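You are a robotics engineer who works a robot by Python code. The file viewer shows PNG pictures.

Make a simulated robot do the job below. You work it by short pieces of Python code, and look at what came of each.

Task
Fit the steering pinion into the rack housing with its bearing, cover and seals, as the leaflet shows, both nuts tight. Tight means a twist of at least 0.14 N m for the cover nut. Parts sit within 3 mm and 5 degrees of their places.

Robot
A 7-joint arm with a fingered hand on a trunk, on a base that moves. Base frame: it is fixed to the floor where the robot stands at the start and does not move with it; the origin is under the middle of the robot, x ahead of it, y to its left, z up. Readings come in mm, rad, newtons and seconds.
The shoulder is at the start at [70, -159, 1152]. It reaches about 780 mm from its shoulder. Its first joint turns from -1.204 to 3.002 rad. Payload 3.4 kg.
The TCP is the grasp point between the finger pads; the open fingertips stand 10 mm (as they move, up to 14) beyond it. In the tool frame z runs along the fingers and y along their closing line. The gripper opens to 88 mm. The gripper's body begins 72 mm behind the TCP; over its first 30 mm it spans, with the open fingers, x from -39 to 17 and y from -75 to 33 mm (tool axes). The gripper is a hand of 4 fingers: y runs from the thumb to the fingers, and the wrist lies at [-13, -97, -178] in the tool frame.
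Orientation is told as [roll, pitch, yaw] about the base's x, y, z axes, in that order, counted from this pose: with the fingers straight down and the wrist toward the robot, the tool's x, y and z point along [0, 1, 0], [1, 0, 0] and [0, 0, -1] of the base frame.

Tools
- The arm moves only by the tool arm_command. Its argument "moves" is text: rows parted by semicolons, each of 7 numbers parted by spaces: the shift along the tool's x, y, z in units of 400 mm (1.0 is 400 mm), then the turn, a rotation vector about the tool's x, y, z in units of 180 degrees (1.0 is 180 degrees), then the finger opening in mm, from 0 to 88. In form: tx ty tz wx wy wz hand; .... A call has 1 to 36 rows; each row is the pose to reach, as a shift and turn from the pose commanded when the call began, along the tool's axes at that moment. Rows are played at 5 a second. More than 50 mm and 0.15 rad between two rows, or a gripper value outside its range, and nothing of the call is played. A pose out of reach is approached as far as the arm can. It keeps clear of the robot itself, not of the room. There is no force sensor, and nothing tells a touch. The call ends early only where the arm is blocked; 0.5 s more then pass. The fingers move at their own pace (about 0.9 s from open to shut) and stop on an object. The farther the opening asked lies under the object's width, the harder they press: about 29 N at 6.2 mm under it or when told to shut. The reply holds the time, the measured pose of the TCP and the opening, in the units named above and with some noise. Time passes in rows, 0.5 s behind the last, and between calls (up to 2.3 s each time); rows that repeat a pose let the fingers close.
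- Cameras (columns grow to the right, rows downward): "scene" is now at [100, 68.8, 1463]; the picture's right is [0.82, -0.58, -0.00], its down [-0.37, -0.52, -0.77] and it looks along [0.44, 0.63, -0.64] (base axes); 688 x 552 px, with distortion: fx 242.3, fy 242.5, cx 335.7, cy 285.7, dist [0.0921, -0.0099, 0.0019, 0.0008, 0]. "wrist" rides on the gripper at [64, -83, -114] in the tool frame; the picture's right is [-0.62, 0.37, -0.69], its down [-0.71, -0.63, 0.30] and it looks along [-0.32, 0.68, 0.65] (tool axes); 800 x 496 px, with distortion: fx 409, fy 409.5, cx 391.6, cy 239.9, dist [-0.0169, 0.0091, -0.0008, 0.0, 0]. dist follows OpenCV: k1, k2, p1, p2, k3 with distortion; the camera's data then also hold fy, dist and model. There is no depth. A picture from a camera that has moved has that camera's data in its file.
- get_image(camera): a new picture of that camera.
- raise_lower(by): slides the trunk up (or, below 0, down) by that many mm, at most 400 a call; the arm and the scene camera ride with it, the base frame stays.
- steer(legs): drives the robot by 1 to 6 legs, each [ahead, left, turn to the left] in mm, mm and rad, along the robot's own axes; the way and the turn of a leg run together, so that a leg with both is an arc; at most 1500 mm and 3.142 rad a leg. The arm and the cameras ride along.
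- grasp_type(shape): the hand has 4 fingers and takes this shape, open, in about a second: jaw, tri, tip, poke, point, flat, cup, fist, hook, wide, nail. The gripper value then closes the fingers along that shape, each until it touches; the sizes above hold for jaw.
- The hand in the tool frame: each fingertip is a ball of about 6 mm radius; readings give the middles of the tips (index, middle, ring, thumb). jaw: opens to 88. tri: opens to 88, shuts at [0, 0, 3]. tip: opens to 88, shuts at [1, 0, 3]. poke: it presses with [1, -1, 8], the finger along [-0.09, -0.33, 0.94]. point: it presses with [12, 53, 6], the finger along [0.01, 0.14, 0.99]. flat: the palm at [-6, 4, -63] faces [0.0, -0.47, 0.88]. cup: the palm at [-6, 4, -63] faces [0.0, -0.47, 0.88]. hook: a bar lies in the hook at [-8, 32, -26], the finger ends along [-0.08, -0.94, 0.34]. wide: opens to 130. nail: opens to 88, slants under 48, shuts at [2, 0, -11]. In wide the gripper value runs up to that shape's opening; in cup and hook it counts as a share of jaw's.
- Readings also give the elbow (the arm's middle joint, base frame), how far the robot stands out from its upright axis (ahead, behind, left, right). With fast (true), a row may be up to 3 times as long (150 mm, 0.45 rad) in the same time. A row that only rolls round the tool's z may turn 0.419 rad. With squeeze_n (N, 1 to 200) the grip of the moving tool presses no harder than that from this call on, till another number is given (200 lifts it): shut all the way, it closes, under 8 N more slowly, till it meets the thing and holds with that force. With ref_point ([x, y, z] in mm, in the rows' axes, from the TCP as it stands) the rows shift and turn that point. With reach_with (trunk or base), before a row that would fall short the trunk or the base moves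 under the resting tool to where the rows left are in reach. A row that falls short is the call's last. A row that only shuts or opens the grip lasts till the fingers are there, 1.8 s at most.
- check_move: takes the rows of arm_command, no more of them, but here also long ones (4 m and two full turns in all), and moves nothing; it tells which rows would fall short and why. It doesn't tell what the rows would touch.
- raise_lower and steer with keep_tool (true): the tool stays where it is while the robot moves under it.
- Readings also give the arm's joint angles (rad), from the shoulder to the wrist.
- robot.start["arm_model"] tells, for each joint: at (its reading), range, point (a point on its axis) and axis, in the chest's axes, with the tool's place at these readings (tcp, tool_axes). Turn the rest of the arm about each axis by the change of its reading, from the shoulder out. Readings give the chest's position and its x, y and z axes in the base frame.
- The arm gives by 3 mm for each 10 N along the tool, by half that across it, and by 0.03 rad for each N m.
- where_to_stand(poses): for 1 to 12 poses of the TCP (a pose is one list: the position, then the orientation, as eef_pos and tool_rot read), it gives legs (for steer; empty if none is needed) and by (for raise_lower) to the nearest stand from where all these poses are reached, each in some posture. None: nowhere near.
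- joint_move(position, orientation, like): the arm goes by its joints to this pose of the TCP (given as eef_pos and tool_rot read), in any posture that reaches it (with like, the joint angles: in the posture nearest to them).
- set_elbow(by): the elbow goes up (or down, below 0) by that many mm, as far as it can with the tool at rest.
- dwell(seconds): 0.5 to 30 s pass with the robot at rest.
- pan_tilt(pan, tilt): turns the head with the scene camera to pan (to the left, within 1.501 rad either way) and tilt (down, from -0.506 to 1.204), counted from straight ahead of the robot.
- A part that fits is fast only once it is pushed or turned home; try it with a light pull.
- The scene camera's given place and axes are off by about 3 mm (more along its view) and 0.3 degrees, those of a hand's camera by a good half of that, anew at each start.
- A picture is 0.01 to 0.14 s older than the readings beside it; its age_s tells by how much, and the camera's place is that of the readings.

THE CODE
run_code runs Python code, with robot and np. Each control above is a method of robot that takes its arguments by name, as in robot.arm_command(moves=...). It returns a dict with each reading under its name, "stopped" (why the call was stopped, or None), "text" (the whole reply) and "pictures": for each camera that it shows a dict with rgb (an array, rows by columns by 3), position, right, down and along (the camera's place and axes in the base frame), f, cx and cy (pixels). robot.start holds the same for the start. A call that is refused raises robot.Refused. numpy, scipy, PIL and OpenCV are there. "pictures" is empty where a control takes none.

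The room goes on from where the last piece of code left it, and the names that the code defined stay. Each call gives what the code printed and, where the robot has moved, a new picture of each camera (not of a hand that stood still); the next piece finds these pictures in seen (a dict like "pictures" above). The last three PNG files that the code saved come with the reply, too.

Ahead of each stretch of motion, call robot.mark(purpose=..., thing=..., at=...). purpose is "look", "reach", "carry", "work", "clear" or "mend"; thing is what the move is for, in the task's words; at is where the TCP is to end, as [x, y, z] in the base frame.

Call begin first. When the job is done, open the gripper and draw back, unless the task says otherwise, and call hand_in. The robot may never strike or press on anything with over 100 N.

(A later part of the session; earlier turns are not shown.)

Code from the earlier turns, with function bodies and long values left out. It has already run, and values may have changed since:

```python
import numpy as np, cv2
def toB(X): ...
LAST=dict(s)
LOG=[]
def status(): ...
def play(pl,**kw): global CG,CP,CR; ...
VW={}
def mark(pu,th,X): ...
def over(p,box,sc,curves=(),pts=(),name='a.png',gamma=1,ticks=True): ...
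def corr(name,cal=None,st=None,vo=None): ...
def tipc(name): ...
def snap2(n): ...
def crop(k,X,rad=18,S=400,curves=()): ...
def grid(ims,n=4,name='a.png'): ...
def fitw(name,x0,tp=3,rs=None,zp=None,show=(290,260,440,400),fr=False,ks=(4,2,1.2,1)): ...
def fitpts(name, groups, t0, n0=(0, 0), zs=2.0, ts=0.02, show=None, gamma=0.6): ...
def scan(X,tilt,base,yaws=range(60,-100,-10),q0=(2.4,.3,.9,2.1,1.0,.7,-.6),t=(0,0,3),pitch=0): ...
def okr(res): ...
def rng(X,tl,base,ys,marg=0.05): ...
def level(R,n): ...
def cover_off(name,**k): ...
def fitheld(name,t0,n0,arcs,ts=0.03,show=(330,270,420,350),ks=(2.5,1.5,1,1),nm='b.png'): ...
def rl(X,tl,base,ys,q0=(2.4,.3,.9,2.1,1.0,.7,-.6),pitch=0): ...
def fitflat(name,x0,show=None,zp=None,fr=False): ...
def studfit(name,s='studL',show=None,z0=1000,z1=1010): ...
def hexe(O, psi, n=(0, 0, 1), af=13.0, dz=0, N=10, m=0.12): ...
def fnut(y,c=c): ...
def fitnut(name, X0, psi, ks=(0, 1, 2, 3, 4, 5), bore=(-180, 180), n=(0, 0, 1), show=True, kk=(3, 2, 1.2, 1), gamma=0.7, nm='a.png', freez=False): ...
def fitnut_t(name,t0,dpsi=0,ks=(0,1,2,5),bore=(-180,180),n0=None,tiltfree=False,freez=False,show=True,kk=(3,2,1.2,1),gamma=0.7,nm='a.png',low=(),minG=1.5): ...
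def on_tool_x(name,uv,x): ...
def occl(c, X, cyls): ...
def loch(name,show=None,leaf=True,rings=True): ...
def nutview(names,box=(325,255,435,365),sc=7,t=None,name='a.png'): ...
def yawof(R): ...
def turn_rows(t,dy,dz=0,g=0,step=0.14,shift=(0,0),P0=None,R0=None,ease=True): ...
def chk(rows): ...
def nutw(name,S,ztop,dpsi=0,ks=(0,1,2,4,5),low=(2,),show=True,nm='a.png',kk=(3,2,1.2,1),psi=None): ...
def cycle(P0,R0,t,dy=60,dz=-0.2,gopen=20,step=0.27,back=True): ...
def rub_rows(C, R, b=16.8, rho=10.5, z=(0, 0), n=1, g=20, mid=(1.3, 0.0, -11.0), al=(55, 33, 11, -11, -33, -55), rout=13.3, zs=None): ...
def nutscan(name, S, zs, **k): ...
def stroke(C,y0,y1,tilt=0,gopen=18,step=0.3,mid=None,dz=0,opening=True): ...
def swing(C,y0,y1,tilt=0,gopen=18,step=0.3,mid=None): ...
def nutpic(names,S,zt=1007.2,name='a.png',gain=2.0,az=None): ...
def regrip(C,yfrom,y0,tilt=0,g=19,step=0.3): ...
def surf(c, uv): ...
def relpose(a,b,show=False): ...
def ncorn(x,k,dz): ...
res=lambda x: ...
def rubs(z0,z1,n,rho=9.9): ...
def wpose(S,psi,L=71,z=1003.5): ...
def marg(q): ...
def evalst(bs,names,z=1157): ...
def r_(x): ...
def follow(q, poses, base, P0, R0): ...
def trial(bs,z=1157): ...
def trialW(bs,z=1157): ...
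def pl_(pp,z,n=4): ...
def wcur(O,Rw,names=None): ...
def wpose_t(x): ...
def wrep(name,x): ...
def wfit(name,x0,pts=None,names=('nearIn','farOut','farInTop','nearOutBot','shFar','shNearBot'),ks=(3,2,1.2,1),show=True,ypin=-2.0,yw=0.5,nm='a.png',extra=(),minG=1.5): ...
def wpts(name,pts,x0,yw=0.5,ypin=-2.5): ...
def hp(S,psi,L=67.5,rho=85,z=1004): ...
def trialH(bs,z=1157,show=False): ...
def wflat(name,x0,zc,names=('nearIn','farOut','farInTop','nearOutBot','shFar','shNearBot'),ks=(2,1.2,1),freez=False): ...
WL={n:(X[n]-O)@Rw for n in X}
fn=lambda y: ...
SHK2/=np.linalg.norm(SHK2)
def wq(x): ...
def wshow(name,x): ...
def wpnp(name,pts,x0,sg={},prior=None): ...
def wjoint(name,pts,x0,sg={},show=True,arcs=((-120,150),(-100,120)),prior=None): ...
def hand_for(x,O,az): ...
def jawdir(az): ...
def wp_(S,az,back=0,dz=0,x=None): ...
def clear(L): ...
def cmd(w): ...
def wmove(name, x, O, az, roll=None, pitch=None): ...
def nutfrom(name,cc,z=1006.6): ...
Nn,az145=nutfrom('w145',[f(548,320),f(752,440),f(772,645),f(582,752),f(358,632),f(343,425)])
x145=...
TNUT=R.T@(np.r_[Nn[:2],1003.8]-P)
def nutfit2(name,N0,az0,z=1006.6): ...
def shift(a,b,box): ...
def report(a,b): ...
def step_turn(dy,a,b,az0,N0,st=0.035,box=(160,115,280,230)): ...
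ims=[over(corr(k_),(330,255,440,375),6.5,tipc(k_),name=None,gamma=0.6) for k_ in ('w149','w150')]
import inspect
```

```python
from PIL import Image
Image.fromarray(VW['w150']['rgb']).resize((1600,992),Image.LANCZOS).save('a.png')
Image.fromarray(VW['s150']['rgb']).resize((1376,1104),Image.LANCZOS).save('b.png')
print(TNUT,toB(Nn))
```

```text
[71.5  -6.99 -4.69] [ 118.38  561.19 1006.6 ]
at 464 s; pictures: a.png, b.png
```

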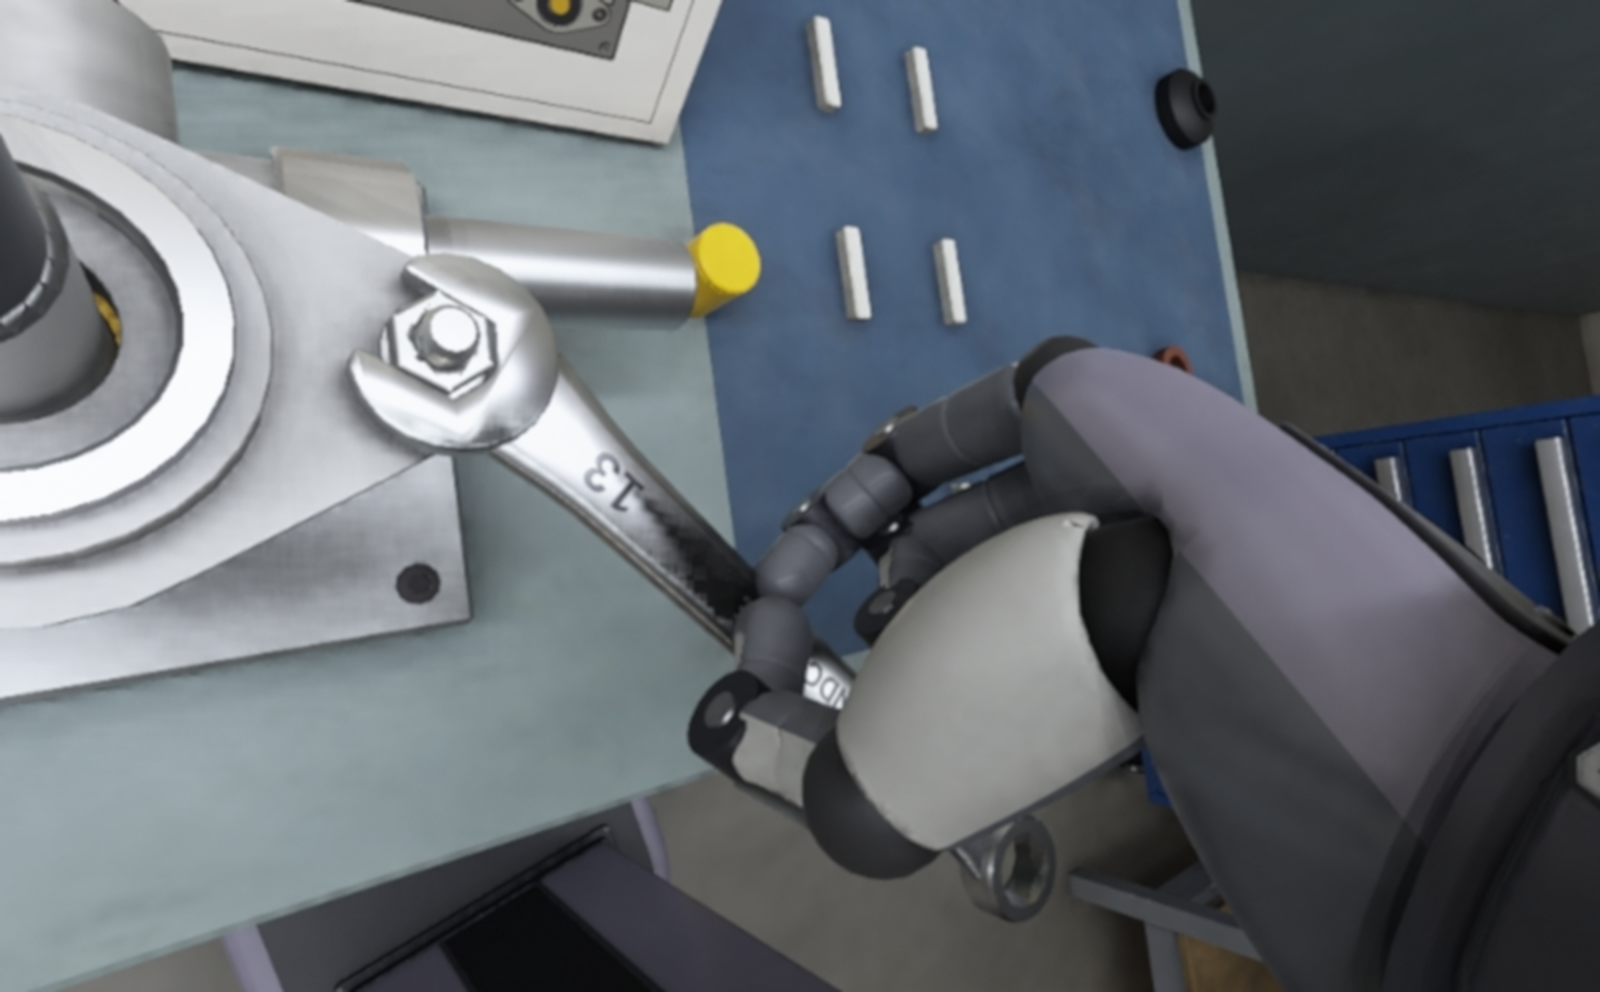

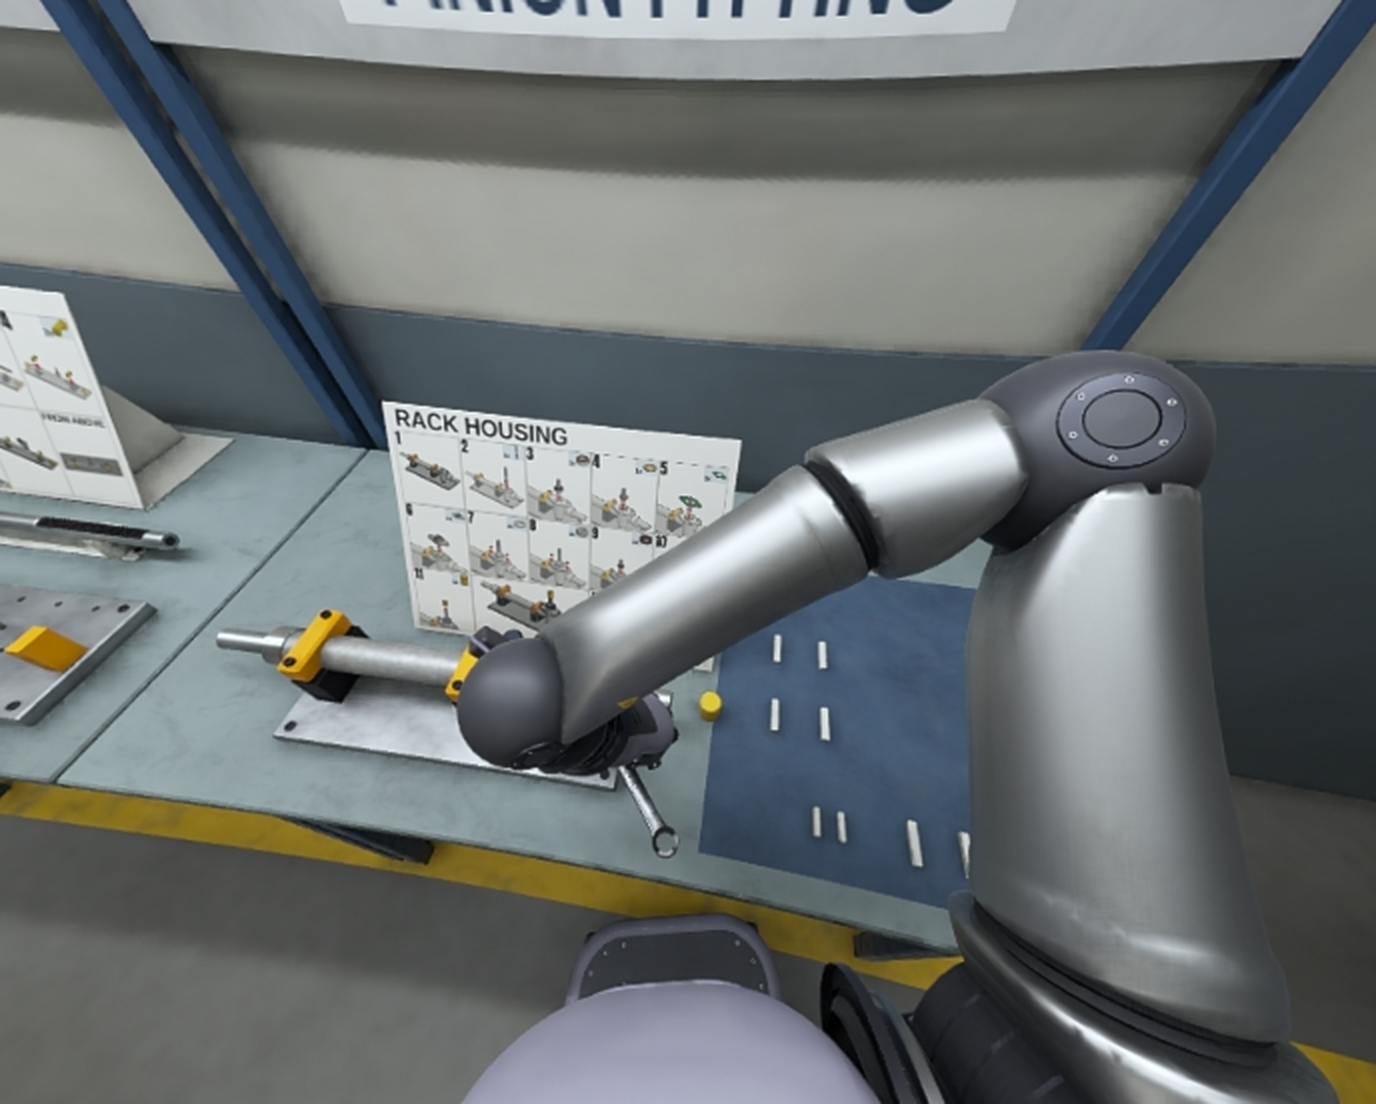

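```python
mark('work','right cover nut',turn_rows(TNUT,-6)[-1][0])
y=step_turn(-6,'150','151',-6,Nn,st=0.025)
```

```text
t 466.2 tcp [ 62.39 520.09 996.4 ] meas-cmd [ 2.13  7.02 -2.7 ] rot [0.0025, -0.012, -0.0079] w 3.2 q [2.152, 0.195, 1.33, 2.241, 1.963, 1.513, -0.037] chest z 1155.7
loch w151 shift [-0.2  -0.1   0.14] pts 177 tool [ 62.04 518.93 997.25] off [ 1.78  5.86 -1.85]
nut [118.27 561.3   -7.2   12.54]
cmd travel 7.51 real 7.36 meas 7.84 | index px [-0.24  0.34  0.99] thumb [ 0.12 -0.47  0.98] text [-1.53  0.49  0.94] [3.1, 5.7, -10.1] [2.7, -6.6, -14.9]
at 466 s; pictures: scene, wrist, a.png
```

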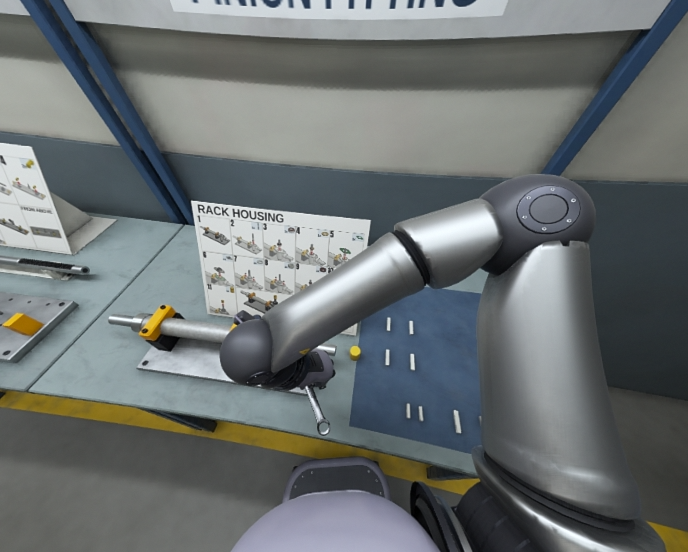

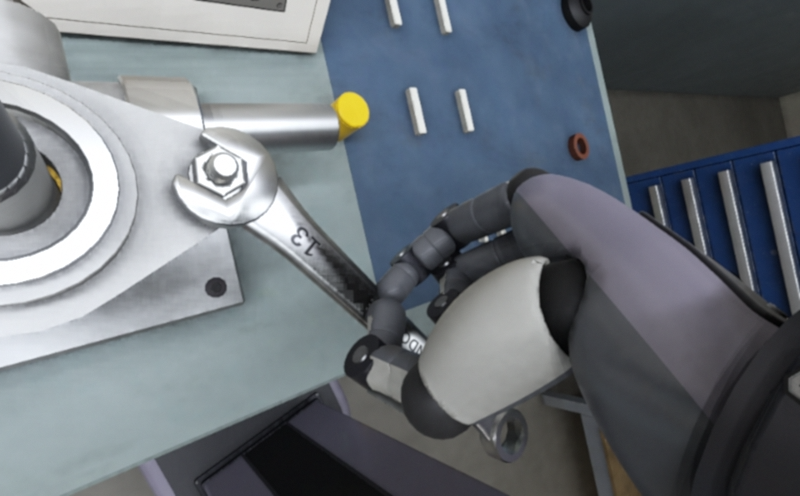

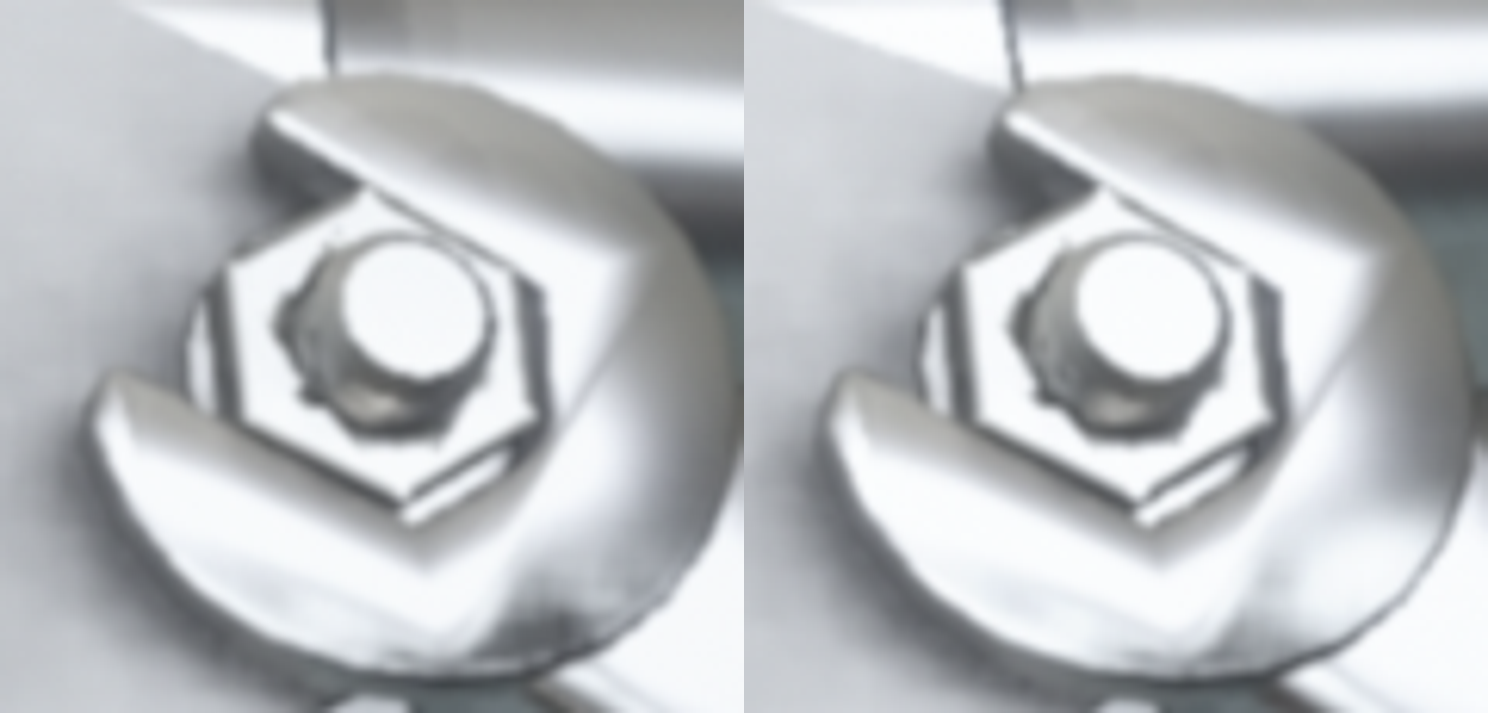

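```python
print({k:np.round(v,1).tolist() for k,v in WL.items()},SHK2)
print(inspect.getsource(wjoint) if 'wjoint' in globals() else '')
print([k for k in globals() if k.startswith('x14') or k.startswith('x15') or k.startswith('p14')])
for k in ['w143','w144','w145','w146','w147','w148','w149','w150','w151']:
    if k in VW: print(k,VW[k]['rd']['fingertips'][0],VW[k]['rd']['fingertips'][3],VW[k]['rd']['gripper_width'],toB(VW[k]['CP']).round(1),shift('w151',k,(388,232,445,285)),shift('w151',k,(282,218,320,254)),shift('w151',k,(484,410,530,464)))
grid([over(corr(k),(320,230,470,400),4.5,name=None,gamma=0.7) for k in ('w145','w147','w149','w151')],2)
```

```text
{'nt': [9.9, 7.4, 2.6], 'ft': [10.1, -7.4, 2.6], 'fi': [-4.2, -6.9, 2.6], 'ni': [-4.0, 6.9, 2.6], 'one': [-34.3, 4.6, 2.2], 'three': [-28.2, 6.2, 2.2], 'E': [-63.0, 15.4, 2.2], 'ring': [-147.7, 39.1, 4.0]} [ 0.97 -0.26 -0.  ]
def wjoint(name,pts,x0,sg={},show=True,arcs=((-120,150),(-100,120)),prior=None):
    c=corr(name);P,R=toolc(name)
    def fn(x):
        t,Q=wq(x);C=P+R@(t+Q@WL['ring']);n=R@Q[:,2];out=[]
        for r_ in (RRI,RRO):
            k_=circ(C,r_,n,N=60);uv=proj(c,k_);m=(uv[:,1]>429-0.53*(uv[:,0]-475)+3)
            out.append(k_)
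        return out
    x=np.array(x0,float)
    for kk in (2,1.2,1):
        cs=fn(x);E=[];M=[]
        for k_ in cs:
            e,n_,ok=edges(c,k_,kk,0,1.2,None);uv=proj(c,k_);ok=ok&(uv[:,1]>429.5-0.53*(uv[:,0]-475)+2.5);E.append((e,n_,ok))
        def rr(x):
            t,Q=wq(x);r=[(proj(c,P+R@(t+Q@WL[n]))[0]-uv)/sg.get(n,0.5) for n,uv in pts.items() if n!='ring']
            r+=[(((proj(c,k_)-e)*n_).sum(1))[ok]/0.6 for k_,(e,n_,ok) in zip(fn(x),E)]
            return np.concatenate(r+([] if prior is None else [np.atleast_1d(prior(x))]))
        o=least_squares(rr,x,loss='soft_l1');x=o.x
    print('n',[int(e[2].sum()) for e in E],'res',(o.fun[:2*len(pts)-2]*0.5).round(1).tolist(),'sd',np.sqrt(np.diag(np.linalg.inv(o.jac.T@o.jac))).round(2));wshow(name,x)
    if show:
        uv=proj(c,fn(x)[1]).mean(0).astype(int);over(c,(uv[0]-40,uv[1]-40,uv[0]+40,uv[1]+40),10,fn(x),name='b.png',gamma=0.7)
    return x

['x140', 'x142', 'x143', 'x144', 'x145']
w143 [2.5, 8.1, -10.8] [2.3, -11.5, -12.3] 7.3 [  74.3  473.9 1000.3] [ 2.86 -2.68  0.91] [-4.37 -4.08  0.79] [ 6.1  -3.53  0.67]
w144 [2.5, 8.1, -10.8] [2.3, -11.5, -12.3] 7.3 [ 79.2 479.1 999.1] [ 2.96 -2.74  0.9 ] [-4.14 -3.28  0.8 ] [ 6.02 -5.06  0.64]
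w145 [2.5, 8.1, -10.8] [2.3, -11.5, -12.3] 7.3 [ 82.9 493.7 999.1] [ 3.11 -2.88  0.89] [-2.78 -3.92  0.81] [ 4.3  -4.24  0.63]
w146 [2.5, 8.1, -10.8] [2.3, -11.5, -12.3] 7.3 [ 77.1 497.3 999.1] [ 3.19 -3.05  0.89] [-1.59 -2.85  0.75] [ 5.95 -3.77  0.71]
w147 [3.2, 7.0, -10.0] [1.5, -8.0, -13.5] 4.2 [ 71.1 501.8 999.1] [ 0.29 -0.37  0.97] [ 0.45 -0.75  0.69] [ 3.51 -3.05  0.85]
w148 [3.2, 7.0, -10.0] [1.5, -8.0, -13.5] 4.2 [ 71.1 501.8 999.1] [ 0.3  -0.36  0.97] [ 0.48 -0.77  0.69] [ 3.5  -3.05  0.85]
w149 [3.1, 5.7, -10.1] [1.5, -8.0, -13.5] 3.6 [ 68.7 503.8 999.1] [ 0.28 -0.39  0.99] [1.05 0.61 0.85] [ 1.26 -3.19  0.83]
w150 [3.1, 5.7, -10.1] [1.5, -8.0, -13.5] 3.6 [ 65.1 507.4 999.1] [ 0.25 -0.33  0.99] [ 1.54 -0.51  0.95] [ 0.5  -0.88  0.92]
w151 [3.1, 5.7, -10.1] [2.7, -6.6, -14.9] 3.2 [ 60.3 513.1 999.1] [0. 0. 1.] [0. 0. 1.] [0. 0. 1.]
at 466 s; pictures: a.png
```

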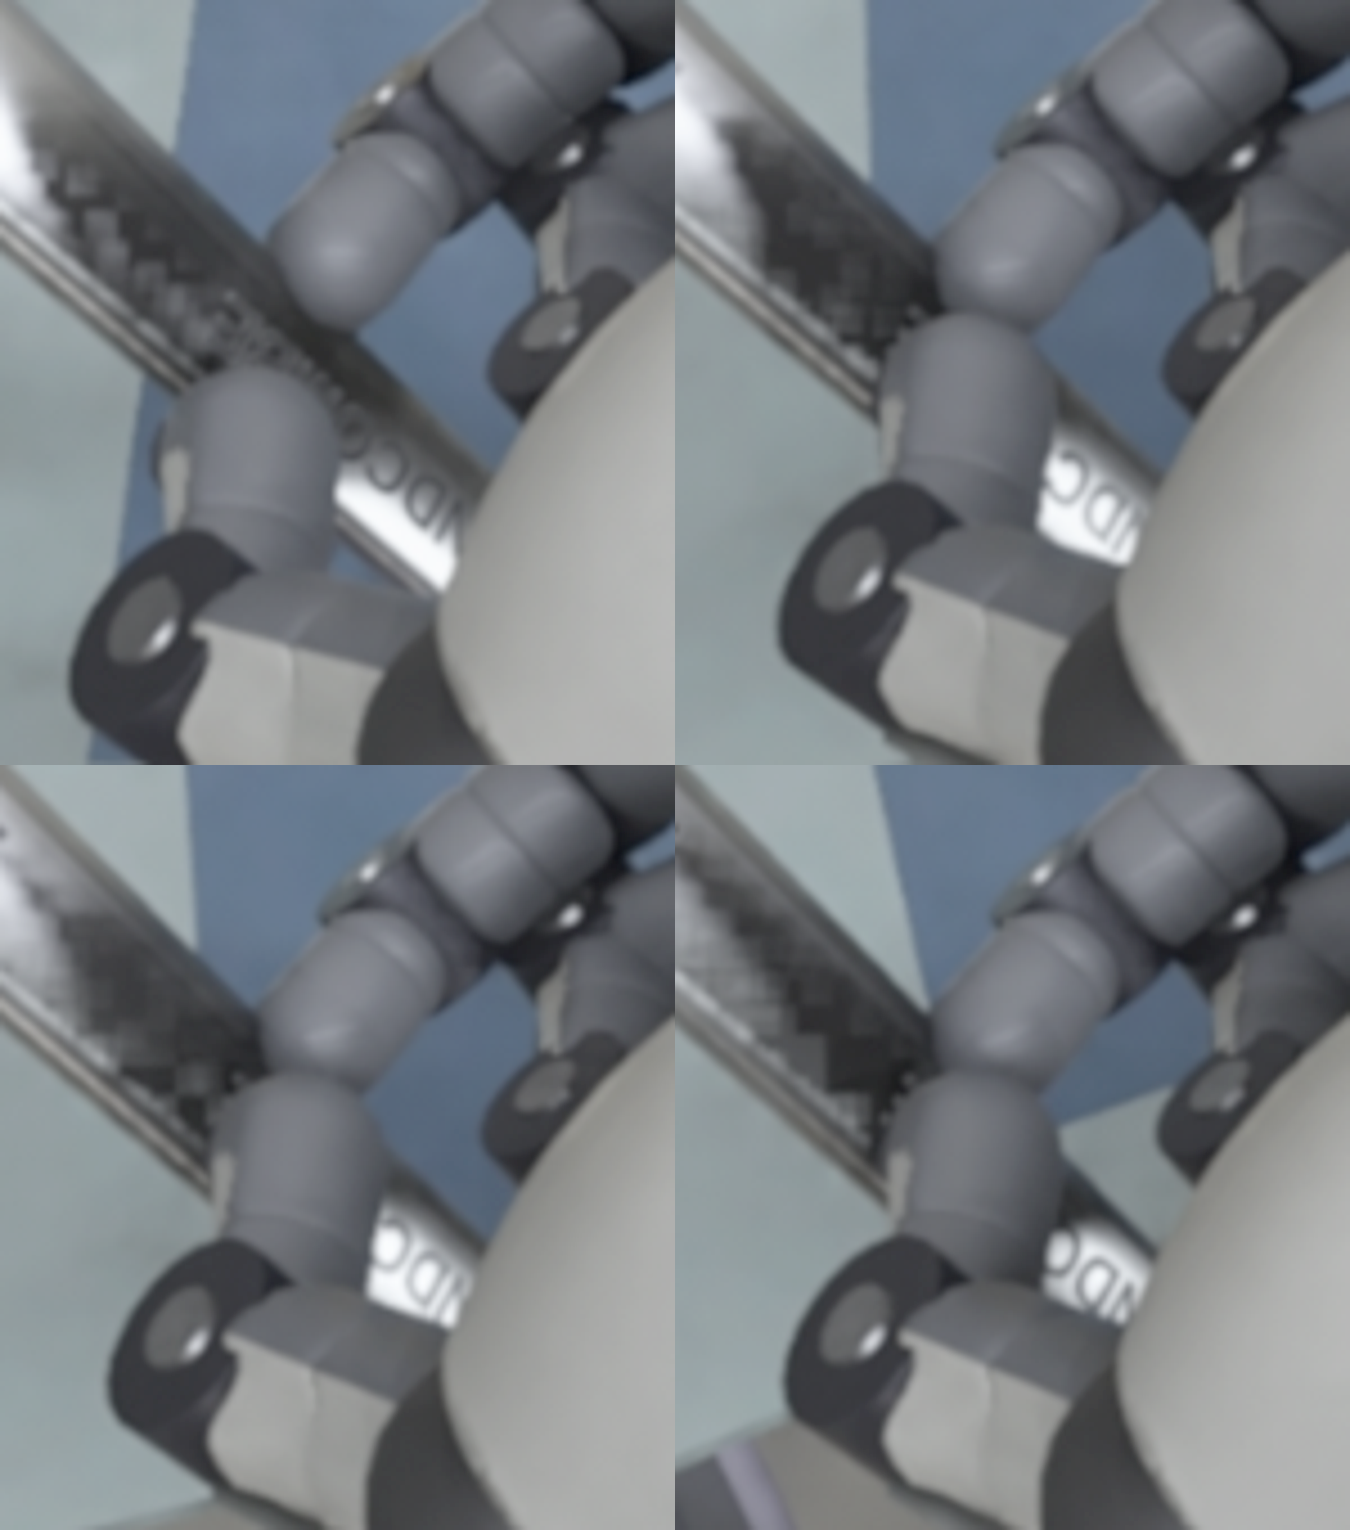

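```python
last=None
for i,(P_,R_,r_) in enumerate(LOG):
    ft=r_.get('fingertips')
    if ft and ft[0][2]<-6 and ft[0][1]<32:
        s=(tuple(ft[0]),tuple(ft[3]))
        if s!=last: print(i,r_['t'],r_['gripper_width'],ft[0],ft[3],toB(P_).round(0))
        last=s
print()
for k,v in VW.items():
    if k[0]=='w' and 'rd' in v and v['rd'].get('fingertips') and v['rd']['fingertips'][0][2]<-6 and v['rd']['fingertips'][0][1]<32: print(k,v['rd']['gripper_width'],v['rd']['fingertips'][0],v['rd']['fingertips'][3],end=' | ')
print();print(LAST['text'])
```

```text
5.0 24.6 [2.9, 17.9, -11.0] [3.0, -18.7, -11.7] [210.  89. 871.]
85 226.4 23.6 [1.8, 16.7, -11.7] [1.8, -17.6, -11.5] [208.  88. 856.]
86 228.0 8.8 [3.2, 9.1, -10.0] [2.8, -13.2, -12.5] [208.  88. 855.]
88 234.6 8.8 [3.7, 8.6, -10.3] [2.8, -13.2, -12.5] [ 120.  559. 1018.]
91 237.5 8.5 [3.7, 8.6, -10.3] [3.2, -13.4, -11.8] [ 122.  559. 1002.]
92 239.4 7.2 [3.0, 8.1, -10.4] [1.5, -12.8, -11.2] [ 121.  558. 1000.]
93 243.9 20.0 [1.9, 16.8, -10.0] [0.9, -16.9, -11.7] [ 121.  558. 1000.]
94 252.3 20.6 [1.2, 15.1, -11.3] [2.3, -15.8, -12.0] [ 121.  558. 1000.]
95 256.5 19.3 [1.9, 15.9, -10.1] [1.1, -17.9, -11.2] [118. 569. 998.]
96 264.1 21.0 [1.6, 16.9, -11.0] [2.1, -17.4, -11.9] [121. 570. 997.]
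97 267.2 7.4 [3.2, 8.1, -10.7] [1.5, -12.2, -12.7] [119. 557. 997.]
98 274.7 21.1 [1.7, 16.4, -10.7] [2.4, -15.8, -12.2] [118. 569. 998.]
99 282.5 20.4 [1.8, 15.5, -10.5] [2.4, -15.8, -12.2] [135. 572. 998.]
101 295.2 18.9 [1.8, 15.5, -10.5] [2.5, -15.7, -10.8] [119. 557. 998.]
102 303.0 8.2 [3.6, 9.4, -9.3] [1.8, -12.0, -11.9] [119. 557. 998.]
103 307.8 7.9 [5.1, 9.0, -9.4] [1.8, -12.0, -11.9] [120. 557. 998.]
104 309.5 7.0 [2.4, 8.8, -9.9] [2.3, -12.0, -12.3] [119. 557. 998.]
105 314.3 2.5 [3.0, 5.0, -11.3] [1.8, -8.9, -11.8] [119. 557. 998.]
106 317.8 6.6 [3.7, 7.7, -11.3] [2.0, -11.9, -12.0] [119. 557. 995.]
107 319.6 4.6 [3.2, 4.4, -12.4] [0.9, -9.3, -13.1] [119. 557. 995.]
108 321.3 19.3 [2.4, 15.4, -10.3] [1.3, -16.5, -12.0] [ 119.  557. 1024.]
112 339.9 22.6 [1.9, 16.3, -10.4] [1.9, -18.1, -11.7] [105. 290. 860.]
113 342.2 9.3 [2.7, 9.1, -11.6] [2.0, -13.3, -11.6] [104. 291. 857.]
114 343.3 7.6 [3.5, 9.3, -10.9] [2.0, -13.3, -11.6] [104. 291. 881.]
115 348.5 7.6 [3.5, 9.3, -10.9] [2.6, -12.1, -11.9] [ 121.  652. 1020.]
117 350.7 7.6 [3.5, 9.3, -10.9] [1.4, -12.6, -11.3] [ 121.  651. 1006.]
118 352.4 7.6 [2.7, 7.9, -10.3] [1.1, -12.6, -11.5] [ 120.  650. 1002.]
119 358.4 19.2 [2.2, 15.8, -9.4] [2.2, -16.2, -11.2] [ 103.  663. 1000.]
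120 366.2 20.3 [1.4, 16.8, -11.0] [2.2, -16.2, -11.2] [103. 663. 999.]
121 374.1 20.4 [1.4, 16.8, -11.0] [2.1, -16.9, -10.2] [103. 663. 999.]
122 381.8 19.4 [1.7, 16.3, -10.6] [1.7, -16.2, -12.1] [103. 663. 998.]
126 403.9 1.6 [6.5, 5.8, -9.3] [-0.9, -8.0, -12.5] [119. 649. 998.]
127 409.3 24.3 [2.5, 17.6, -10.2] [1.4, -19.3, -11.3] [355. 157. 915.]
129 415.2 8.3 [2.8, 9.4, -10.4] [2.0, -13.1, -11.6] [483. 171. 853.]
130 416.5 7.0 [3.3, 7.5, -11.1] [2.0, -13.1, -11.6] [483. 171. 883.]
131 419.5 23.0 [2.0, 17.0, -11.2] [2.8, -17.8, -11.3] [483. 175. 852.]
132 420.4 11.3 [1.7, 10.2, -9.7] [1.8, -13.5, -10.9] [483. 175. 852.]
133 421.8 4.5 [2.6, 6.8, -10.6] [1.7, -13.5, -9.3] [483. 175. 870.]
134 425.1 3.9 [2.8, 7.9, -10.2] [2.1, -13.2, -11.4] [284. 318. 880.]
135 428.3 24.8 [2.6, 17.6, -11.0] [2.3, -19.0, -9.9] [284. 318. 883.]
141 448.2 23.9 [2.7, 16.9, -10.9] [0.4, -19.7, -11.8] [284. 319. 860.]
142 450.4 9.1 [3.3, 9.0, -10.7] [2.3, -11.5, -12.3] [284. 318. 860.]
143 452.0 8.1 [2.5, 8.1, -10.8] [2.3, -11.5, -12.3] [284. 318. 884.]
148 462.0 4.2 [3.2, 7.0, -10.0] [1.5, -8.0, -13.5] [ 71. 502. 999.]
149 463.2 3.6 [3.1, 5.7, -10.1] [1.5, -8.0, -13.5] [ 69. 504. 999.]
151 466.2 3.2 [3.1, 5.7, -10.1] [2.7, -6.6, -14.9] [ 60. 513. 999.]

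w32 44.3 [1.0, 26.0, -9.8] [0.7, -27.4, -10.7] | w33 48.2 [0.5, 30.6, -11.0] [-0.6, -30.9, -11.4] | w34 48.2 [0.5, 30.6, -11.0] [-0.6, -30.9, -11.4] | w35 34.3 [0.5, 23.1, -11.0] [1.1, -25.2, -11.2] | w36 34.1 [1.2, 23.0, -10.5] [1.1, -25.2, -11.2] | w37 33.9 [1.2, 23.0, -10.5] [1.1, -25.2, -11.2] | w38 33.9 [1.2, 23.0, -10.5] [1.1, -25.2, -11.2] | w39 33.9 [1.2, 23.0, -10.5] [1.1, -25.2, -11.2] | w40 47.2 [0.3, 29.5, -10.2] [-0.3, -31.4, -10.8] | w64 27.1 [1.0, 19.0, -11.0] [0.8, -20.1, -12.3] | w65 27.3 [1.7, 19.4, -10.5] [0.8, -20.1, -12.3] | w66 8.4 [2.7, 8.4, -10.9] [1.4, -14.2, -10.9] | w67 7.5 [2.7, 8.4, -10.9] [1.4, -14.2, -10.9] | w68 7.5 [2.7, 8.4, -10.9] [1.4, -14.2, -10.9] | w69 7.4 [2.7, 8.4, -10.9] [1.4, -14.2, -10.9] | w70 7.4 [2.7, 8.4, -10.9] [1.4, -14.2, -10.9] | w71 24.2 [2.7, 19.3, -10.5] [1.9, -18.8, -11.2] | w72 24.2 [2.7, 19.3, -10.5] [1.9, -18.8, -11.2] | w73 24.2 [2.7, 19.3, -10.5] [1.9, -18.8, -11.2] | w74 24.2 [2.7, 19.3, -10.5] [1.9, -18.8, -11.2] | w75 12.0 [3.1, 9.6, -10.4] [1.3, -13.6, -11.3] | w76 9.7 [3.3, 9.1, -11.5] [2.1, -14.3, -12.3] | w77 10.0 [3.3, 9.1, -11.5] [2.1, -14.3, -12.3] | w78 9.9 [3.3, 9.1, -11.5] [2.1, -14.3, -12.3] | w79 9.9 [3.3, 9.1, -11.5] [2.1, -14.3, -12.3] | w80 9.9 [3.3, 9.1, -11.5] [2.1, -14.3, -12.3] | w81 24.5 [1.7, 17.8, -11.3] [1.2, -18.4, -11.7] | w86 24.6 [2.9, 17.9, -11.0] [3.0, -18.7, -11.7] | w87 23.6 [1.8, 16.7, -11.7] [1.8, -17.6, -11.5] | w88 8.8 [3.2, 9.1, -10.0] [2.8, -13.2, -12.5] | w89 8.7 [3.2, 9.1, -10.0] [2.8, -13.2, -12.5] | w90 8.8 [3.7, 8.6, -10.3] [2.8, -13.2, -12.5] | w91 8.8 [3.7, 8.6, -10.3] [2.8, -13.2, -12.5] | w92 8.8 [3.7, 8.6, -10.3] [2.8, -13.2, -12.5] | w93 8.5 [3.7, 8.6, -10.3] [3.2, -13.4, -11.8] | w94 7.2 [3.0, 8.1, -10.4] [1.5, -12.8, -11.2] | w95 20.0 [1.9, 16.8, -10.0] [0.9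, -16.9, -11.7] | w96 20.6 [1.2, 15.1, -11.3] [2.3, -15.8, -12.0] | w97 19.3 [1.9, 15.9, -10.1] [1.1, -17.9, -11.2] | w98 21.0 [1.6, 16.9, -11.0] [2.1, -17.4, -11.9] | w99 7.4 [3.2, 8.1, -10.7] [1.5, -12.2, -12.7] | w100 21.1 [1.7, 16.4, -10.7] [2.4, -15.8, -12.2] | w101 20.3 [1.8, 15.5, -10.5] [2.4, -15.8, -12.2] | w102 18.9 [1.8, 15.5, -10.5] [2.5, -15.7, -10.8] | w103 8.2 [3.6, 9.4, -9.3] [1.8, -12.0, -11.9] | w104 7.9 [5.1, 9.0, -9.4] [1.8, -12.0, -11.9] | w105 7.0 [2.4, 8.8, -9.9] [2.3, -12.0, -12.3] | w106 2.5 [3.0, 5.0, -11.3] [1.8, -8.9, -11.8] | w107 6.6 [3.7, 7.7, -11.3] [2.0, -11.9, -12.0] | w108 4.6 [3.2, 4.4, -12.4] [0.9, -9.3, -13.1] | w109 19.3 [2.4, 15.4, -10.3] [1.3, -16.5, -12.0] | w114 22.6 [1.9, 16.3, -10.4] [1.9, -18.1, -11.7] | w115 7.6 [3.5, 9.3, -10.9] [2.0, -13.3, -11.6] | w116 7.6 [3.5, 9.3, -10.9] [2.0, -13.3, -11.6] | w117 7.6 [3.5, 9.3, -10.9] [2.6, -12.1, -11.9] | w118 7.6 [3.5, 9.3, -10.9] [2.6, -12.1, -11.9] | w119 7.6 [3.5, 9.3, -10.9] [1.4, -12.6, -11.3] | w120 7.6 [2.7, 7.9, -10.3] [1.1, -12.6, -11.5] | w121 19.2 [2.2, 15.8, -9.4] [2.2, -16.2, -11.2] | w122 20.3 [1.4, 16.8, -11.0] [2.2, -16.2, -11.2] | w123 20.4 [1.4, 16.8, -11.0] [2.1, -16.9, -10.2] | w124 19.4 [1.7, 16.3, -10.6] [1.7, -16.2, -12.1] | w125 19.7 [1.7, 16.3, -10.6] [1.7, -16.2, -12.1] | w126 21.1 [1.7, 16.3, -10.6] [1.7, -16.2, -12.1] | w127 20.1 [1.7, 16.3, -10.6] [1.7, -16.2, -12.1] | w128 1.6 [6.5, 5.8, -9.3] [-0.9, -8.0, -12.5] | w129 24.3 [2.5, 17.6, -10.2] [1.4, -19.3, -11.3] | w130 24.3 [2.5, 17.6, -10.2] [1.4, -19.3, -11.3] | w131 8.3 [2.8, 9.4, -10.4] [2.0, -13.1, -11.6] | w132 7.0 [3.3, 7.5, -11.1] [2.0, -13.1, -11.6] | w133 23.0 [2.0, 17.0, -11.2] [2.8, -17.8, -11.3] | w134 4.5 [2.6, 6.8, -10.6] [1.7, -13.5, -9.3] | w135 3.9 [2.8, 7.9, -10.2] [2.1, -13.2, -11.4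] | w141 23.9 [2.7, 16.9, -10.9] [0.4, -19.7, -11.8] | w142 8.1 [2.5, 8.1, -10.8] [2.3, -11.5, -12.3] | w143 7.3 [2.5, 8.1, -10.8] [2.3, -11.5, -12.3] | w144 7.3 [2.5, 8.1, -10.8] [2.3, -11.5, -12.3] | w145 7.3 [2.5, 8.1, -10.8] [2.3, -11.5, -12.3] | w146 7.3 [2.5, 8.1, -10.8] [2.3, -11.5, -12.3] | w147 4.2 [3.2, 7.0, -10.0] [1.5, -8.0, -13.5] | w148 4.2 [3.2, 7.0, -10.0] [1.5, -8.0, -13.5] | w149 3.6 [3.1, 5.7, -10.1] [1.5, -8.0, -13.5] | w150 3.6 [3.1, 5.7, -10.1] [1.5, -8.0, -13.5] | w151 3.2 [3.1, 5.7, -10.1] [2.7, -6.6, -14.9] | 
t: 466.2
eef_pos: [388.5, 570.6, 996.4]
tool_rot: [0.001, 0.282, -0.642]
gripper_width: 3.2
shape: nail
fingertips: [[3.1, 5.7, -10.1], [-7.6, -2.4, -47.8], [-21.2, -4.2, -53.8], [2.7, -6.6, -14.9]]
joint angles: [2.152, 0.195, 1.33, 2.241, 1.963, 1.513, -0.037]
elbow: [539.6, 395.7, 1302.8]
joints allow a turn about the tool's z of: [3.491, -0.698]
trunk travel left (down, up): [-779.0, 61.0]
robot x, y, heading: [183.6, 380.8, 0.579]
stands out: [380.0, 249.0, 258.0, 261.0]
chest position: [180.8, 382.5, 1155.7]
chest axes: [[0.8397, 0.5431, -0.0006], [-0.5431, 0.8397, 0.0006], [0.0008, -0.0002, 1.0]]
head pan, tilt: [-0.049, 0.901]
at 466 s; pictures: none, as the robot has not moved
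```

```python
def step_turn(dy,a,b,az0,N0,st=0.035,box=(160,115,280,230),**kw):
    play(turn_rows(TNUT,dy,step=st),**kw);snap2(b);loch('w'+b,leaf=False);y=nutfit2('w'+b,N0,az0);print('nut',y.round(2));report('w'+a,'w'+b)
    grid([over(corr(k_),box,6.2,name=None) for k_ in ('w'+a,'w'+b)],2)
    grid([over(corr(k_),(320,230,470,400),4.5,name=None,gamma=0.7) for k_ in ('w'+a,'w'+b)],2,name='b.png');return y
wshow('w145',x145)
mark('work','right cover nut',turn_rows(TNUT,-6)[-1][0])
y=step_turn(-6,'151','152',-12,Nn,st=0.025,squeeze_n=3)
```

```text
w145 x [70.86, -6.33, -3.96, -15.62, -1.7, -1.49] | at pinch [ 2.4 -2.  -6.7] lever 68.7 | head [ 118.4   560.44 1002.94] jaw az 75.6 pitch -1.7 roll -0.5
t 468.0 tcp [ 57.76 523.42 997.6 ] meas-cmd [ 1.75  4.16 -1.5 ] rot [0.0012, -0.0094, -0.0076] w 0.0 q [2.152, 0.164, 1.332, 2.204, 2.011, 1.51, 0.054] chest z 1155.7
loch w152 shift [ 0.84 -0.15 -0.56] pts 178 tool [ 58.16 525.02 997.61] off [ 2.15  5.77 -1.5 ]
nut [118.21 561.31 -13.38  12.48]
cmd travel 7.51 real 7.23 meas 5.36 | index px [-1.24  2.15  0.84] thumb [ 1.51 -2.31  0.96] text [-1.79  2.18  0.94] [2.4, 4.2, -9.6] [1.3, -5.4, -12.8]
at 468 s; pictures: scene, wrist, a.png, b.png
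```

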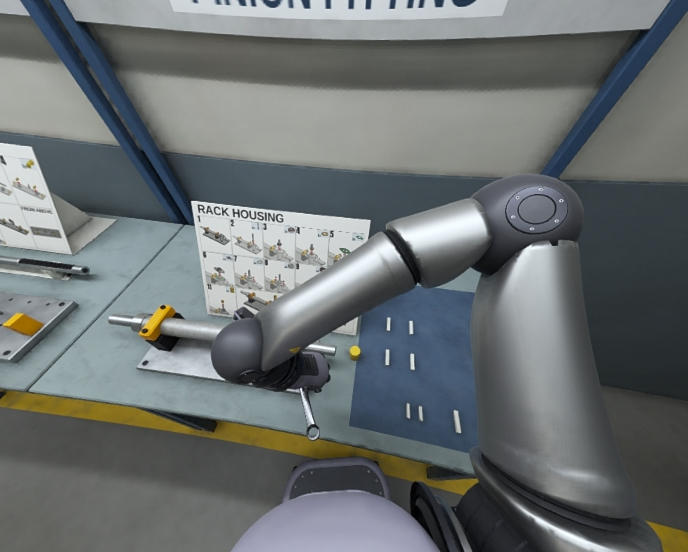

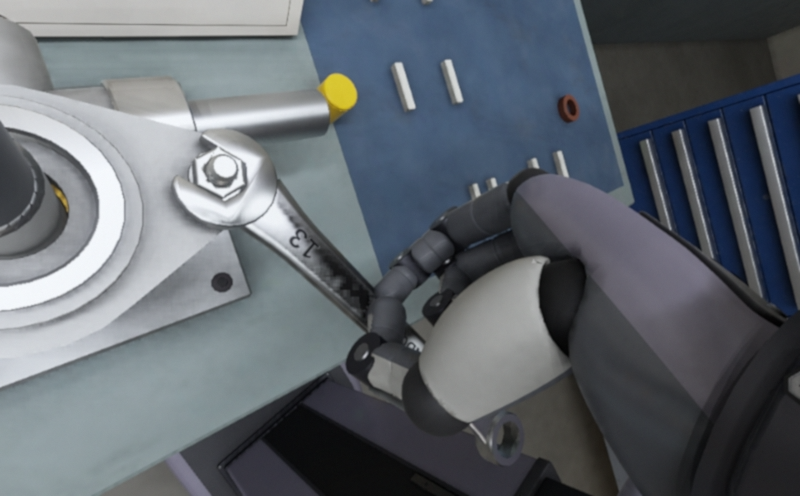

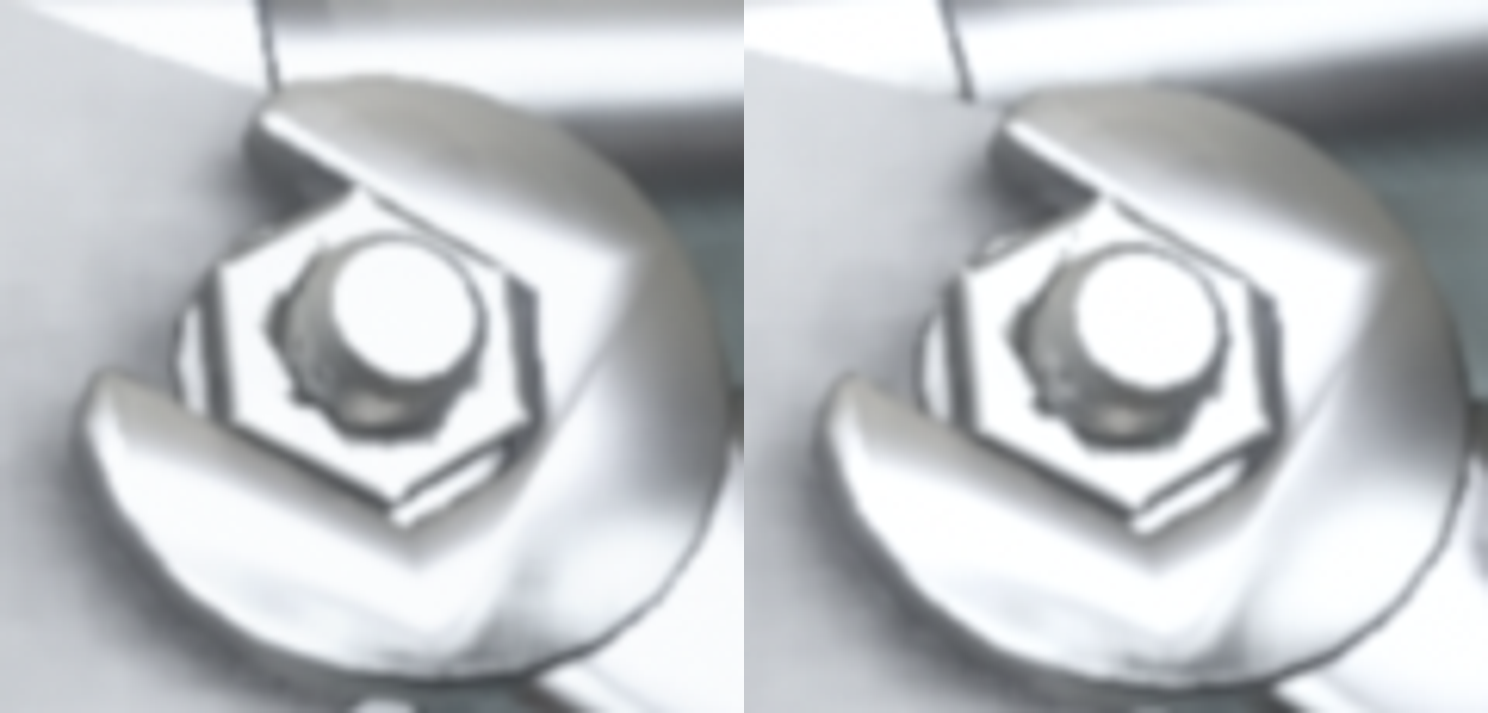

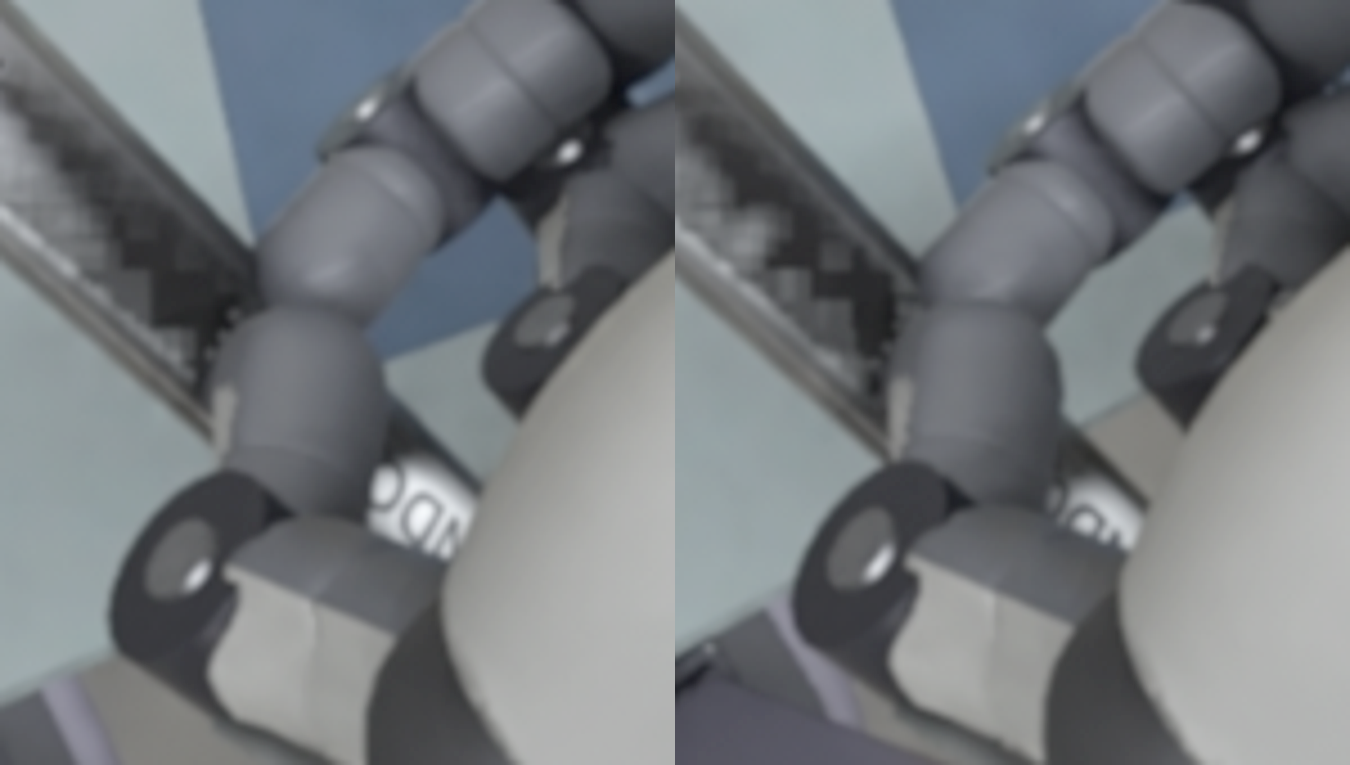

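```python
def lagpx(a,b): return shift(a,b,(186,135,272,222))
NAZ={'151':-7.2,'152':-13.38}
k=152
for i in range(3):
    a,b=str(k),str(k+1)
    mark('work','right cover nut',turn_rows(TNUT,-5)[-1][0])
    y=step_turn(-5,a,b,NAZ[a]-4.5,Nn,st=0.03);NAZ[b]=y[2];k+=1
    rs=shift('w'+a,'w'+b,(484,410,530,464));print('head px',lagpx('w152','w'+b),'ring',rs,'d nut %.2f'%(NAZ[b]-NAZ[a]))
    if NAZ[b]-NAZ[a]>-4.1 or not np.linalg.norm(rs[:2])<3.5: break
```

```text
t 469.1 tcp [ 55.85 531.17 996.7 ] meas-cmd [ 2.87  6.44 -2.4 ] rot [0.0025, -0.0088, -0.0057] w 0.0 q [2.154, 0.136, 1.333, 2.176, 2.047, 1.503, 0.127] chest z 1155.7
loch w153 shift [-0.5  -0.23 -0.36] pts 177 tool [ 54.69 530.9  997.38] off [ 1.72  6.17 -1.72]
nut [118.35 561.34 -12.95  12.47]
cmd travel 6.26 real 6.82 meas 7.71 | index px [-1.08  1.82  0.92] thumb [-0.47  0.26  0.91] text [nan nan nan] [3.7, 2.5, -10.6] [1.3, -5.4, -12.8]
head px [ 1.35 -2.89  0.57] ring [-5.32  2.27  0.45] d nut 0.43
at 469 s; pictures: scene, wrist, a.png, b.png
```

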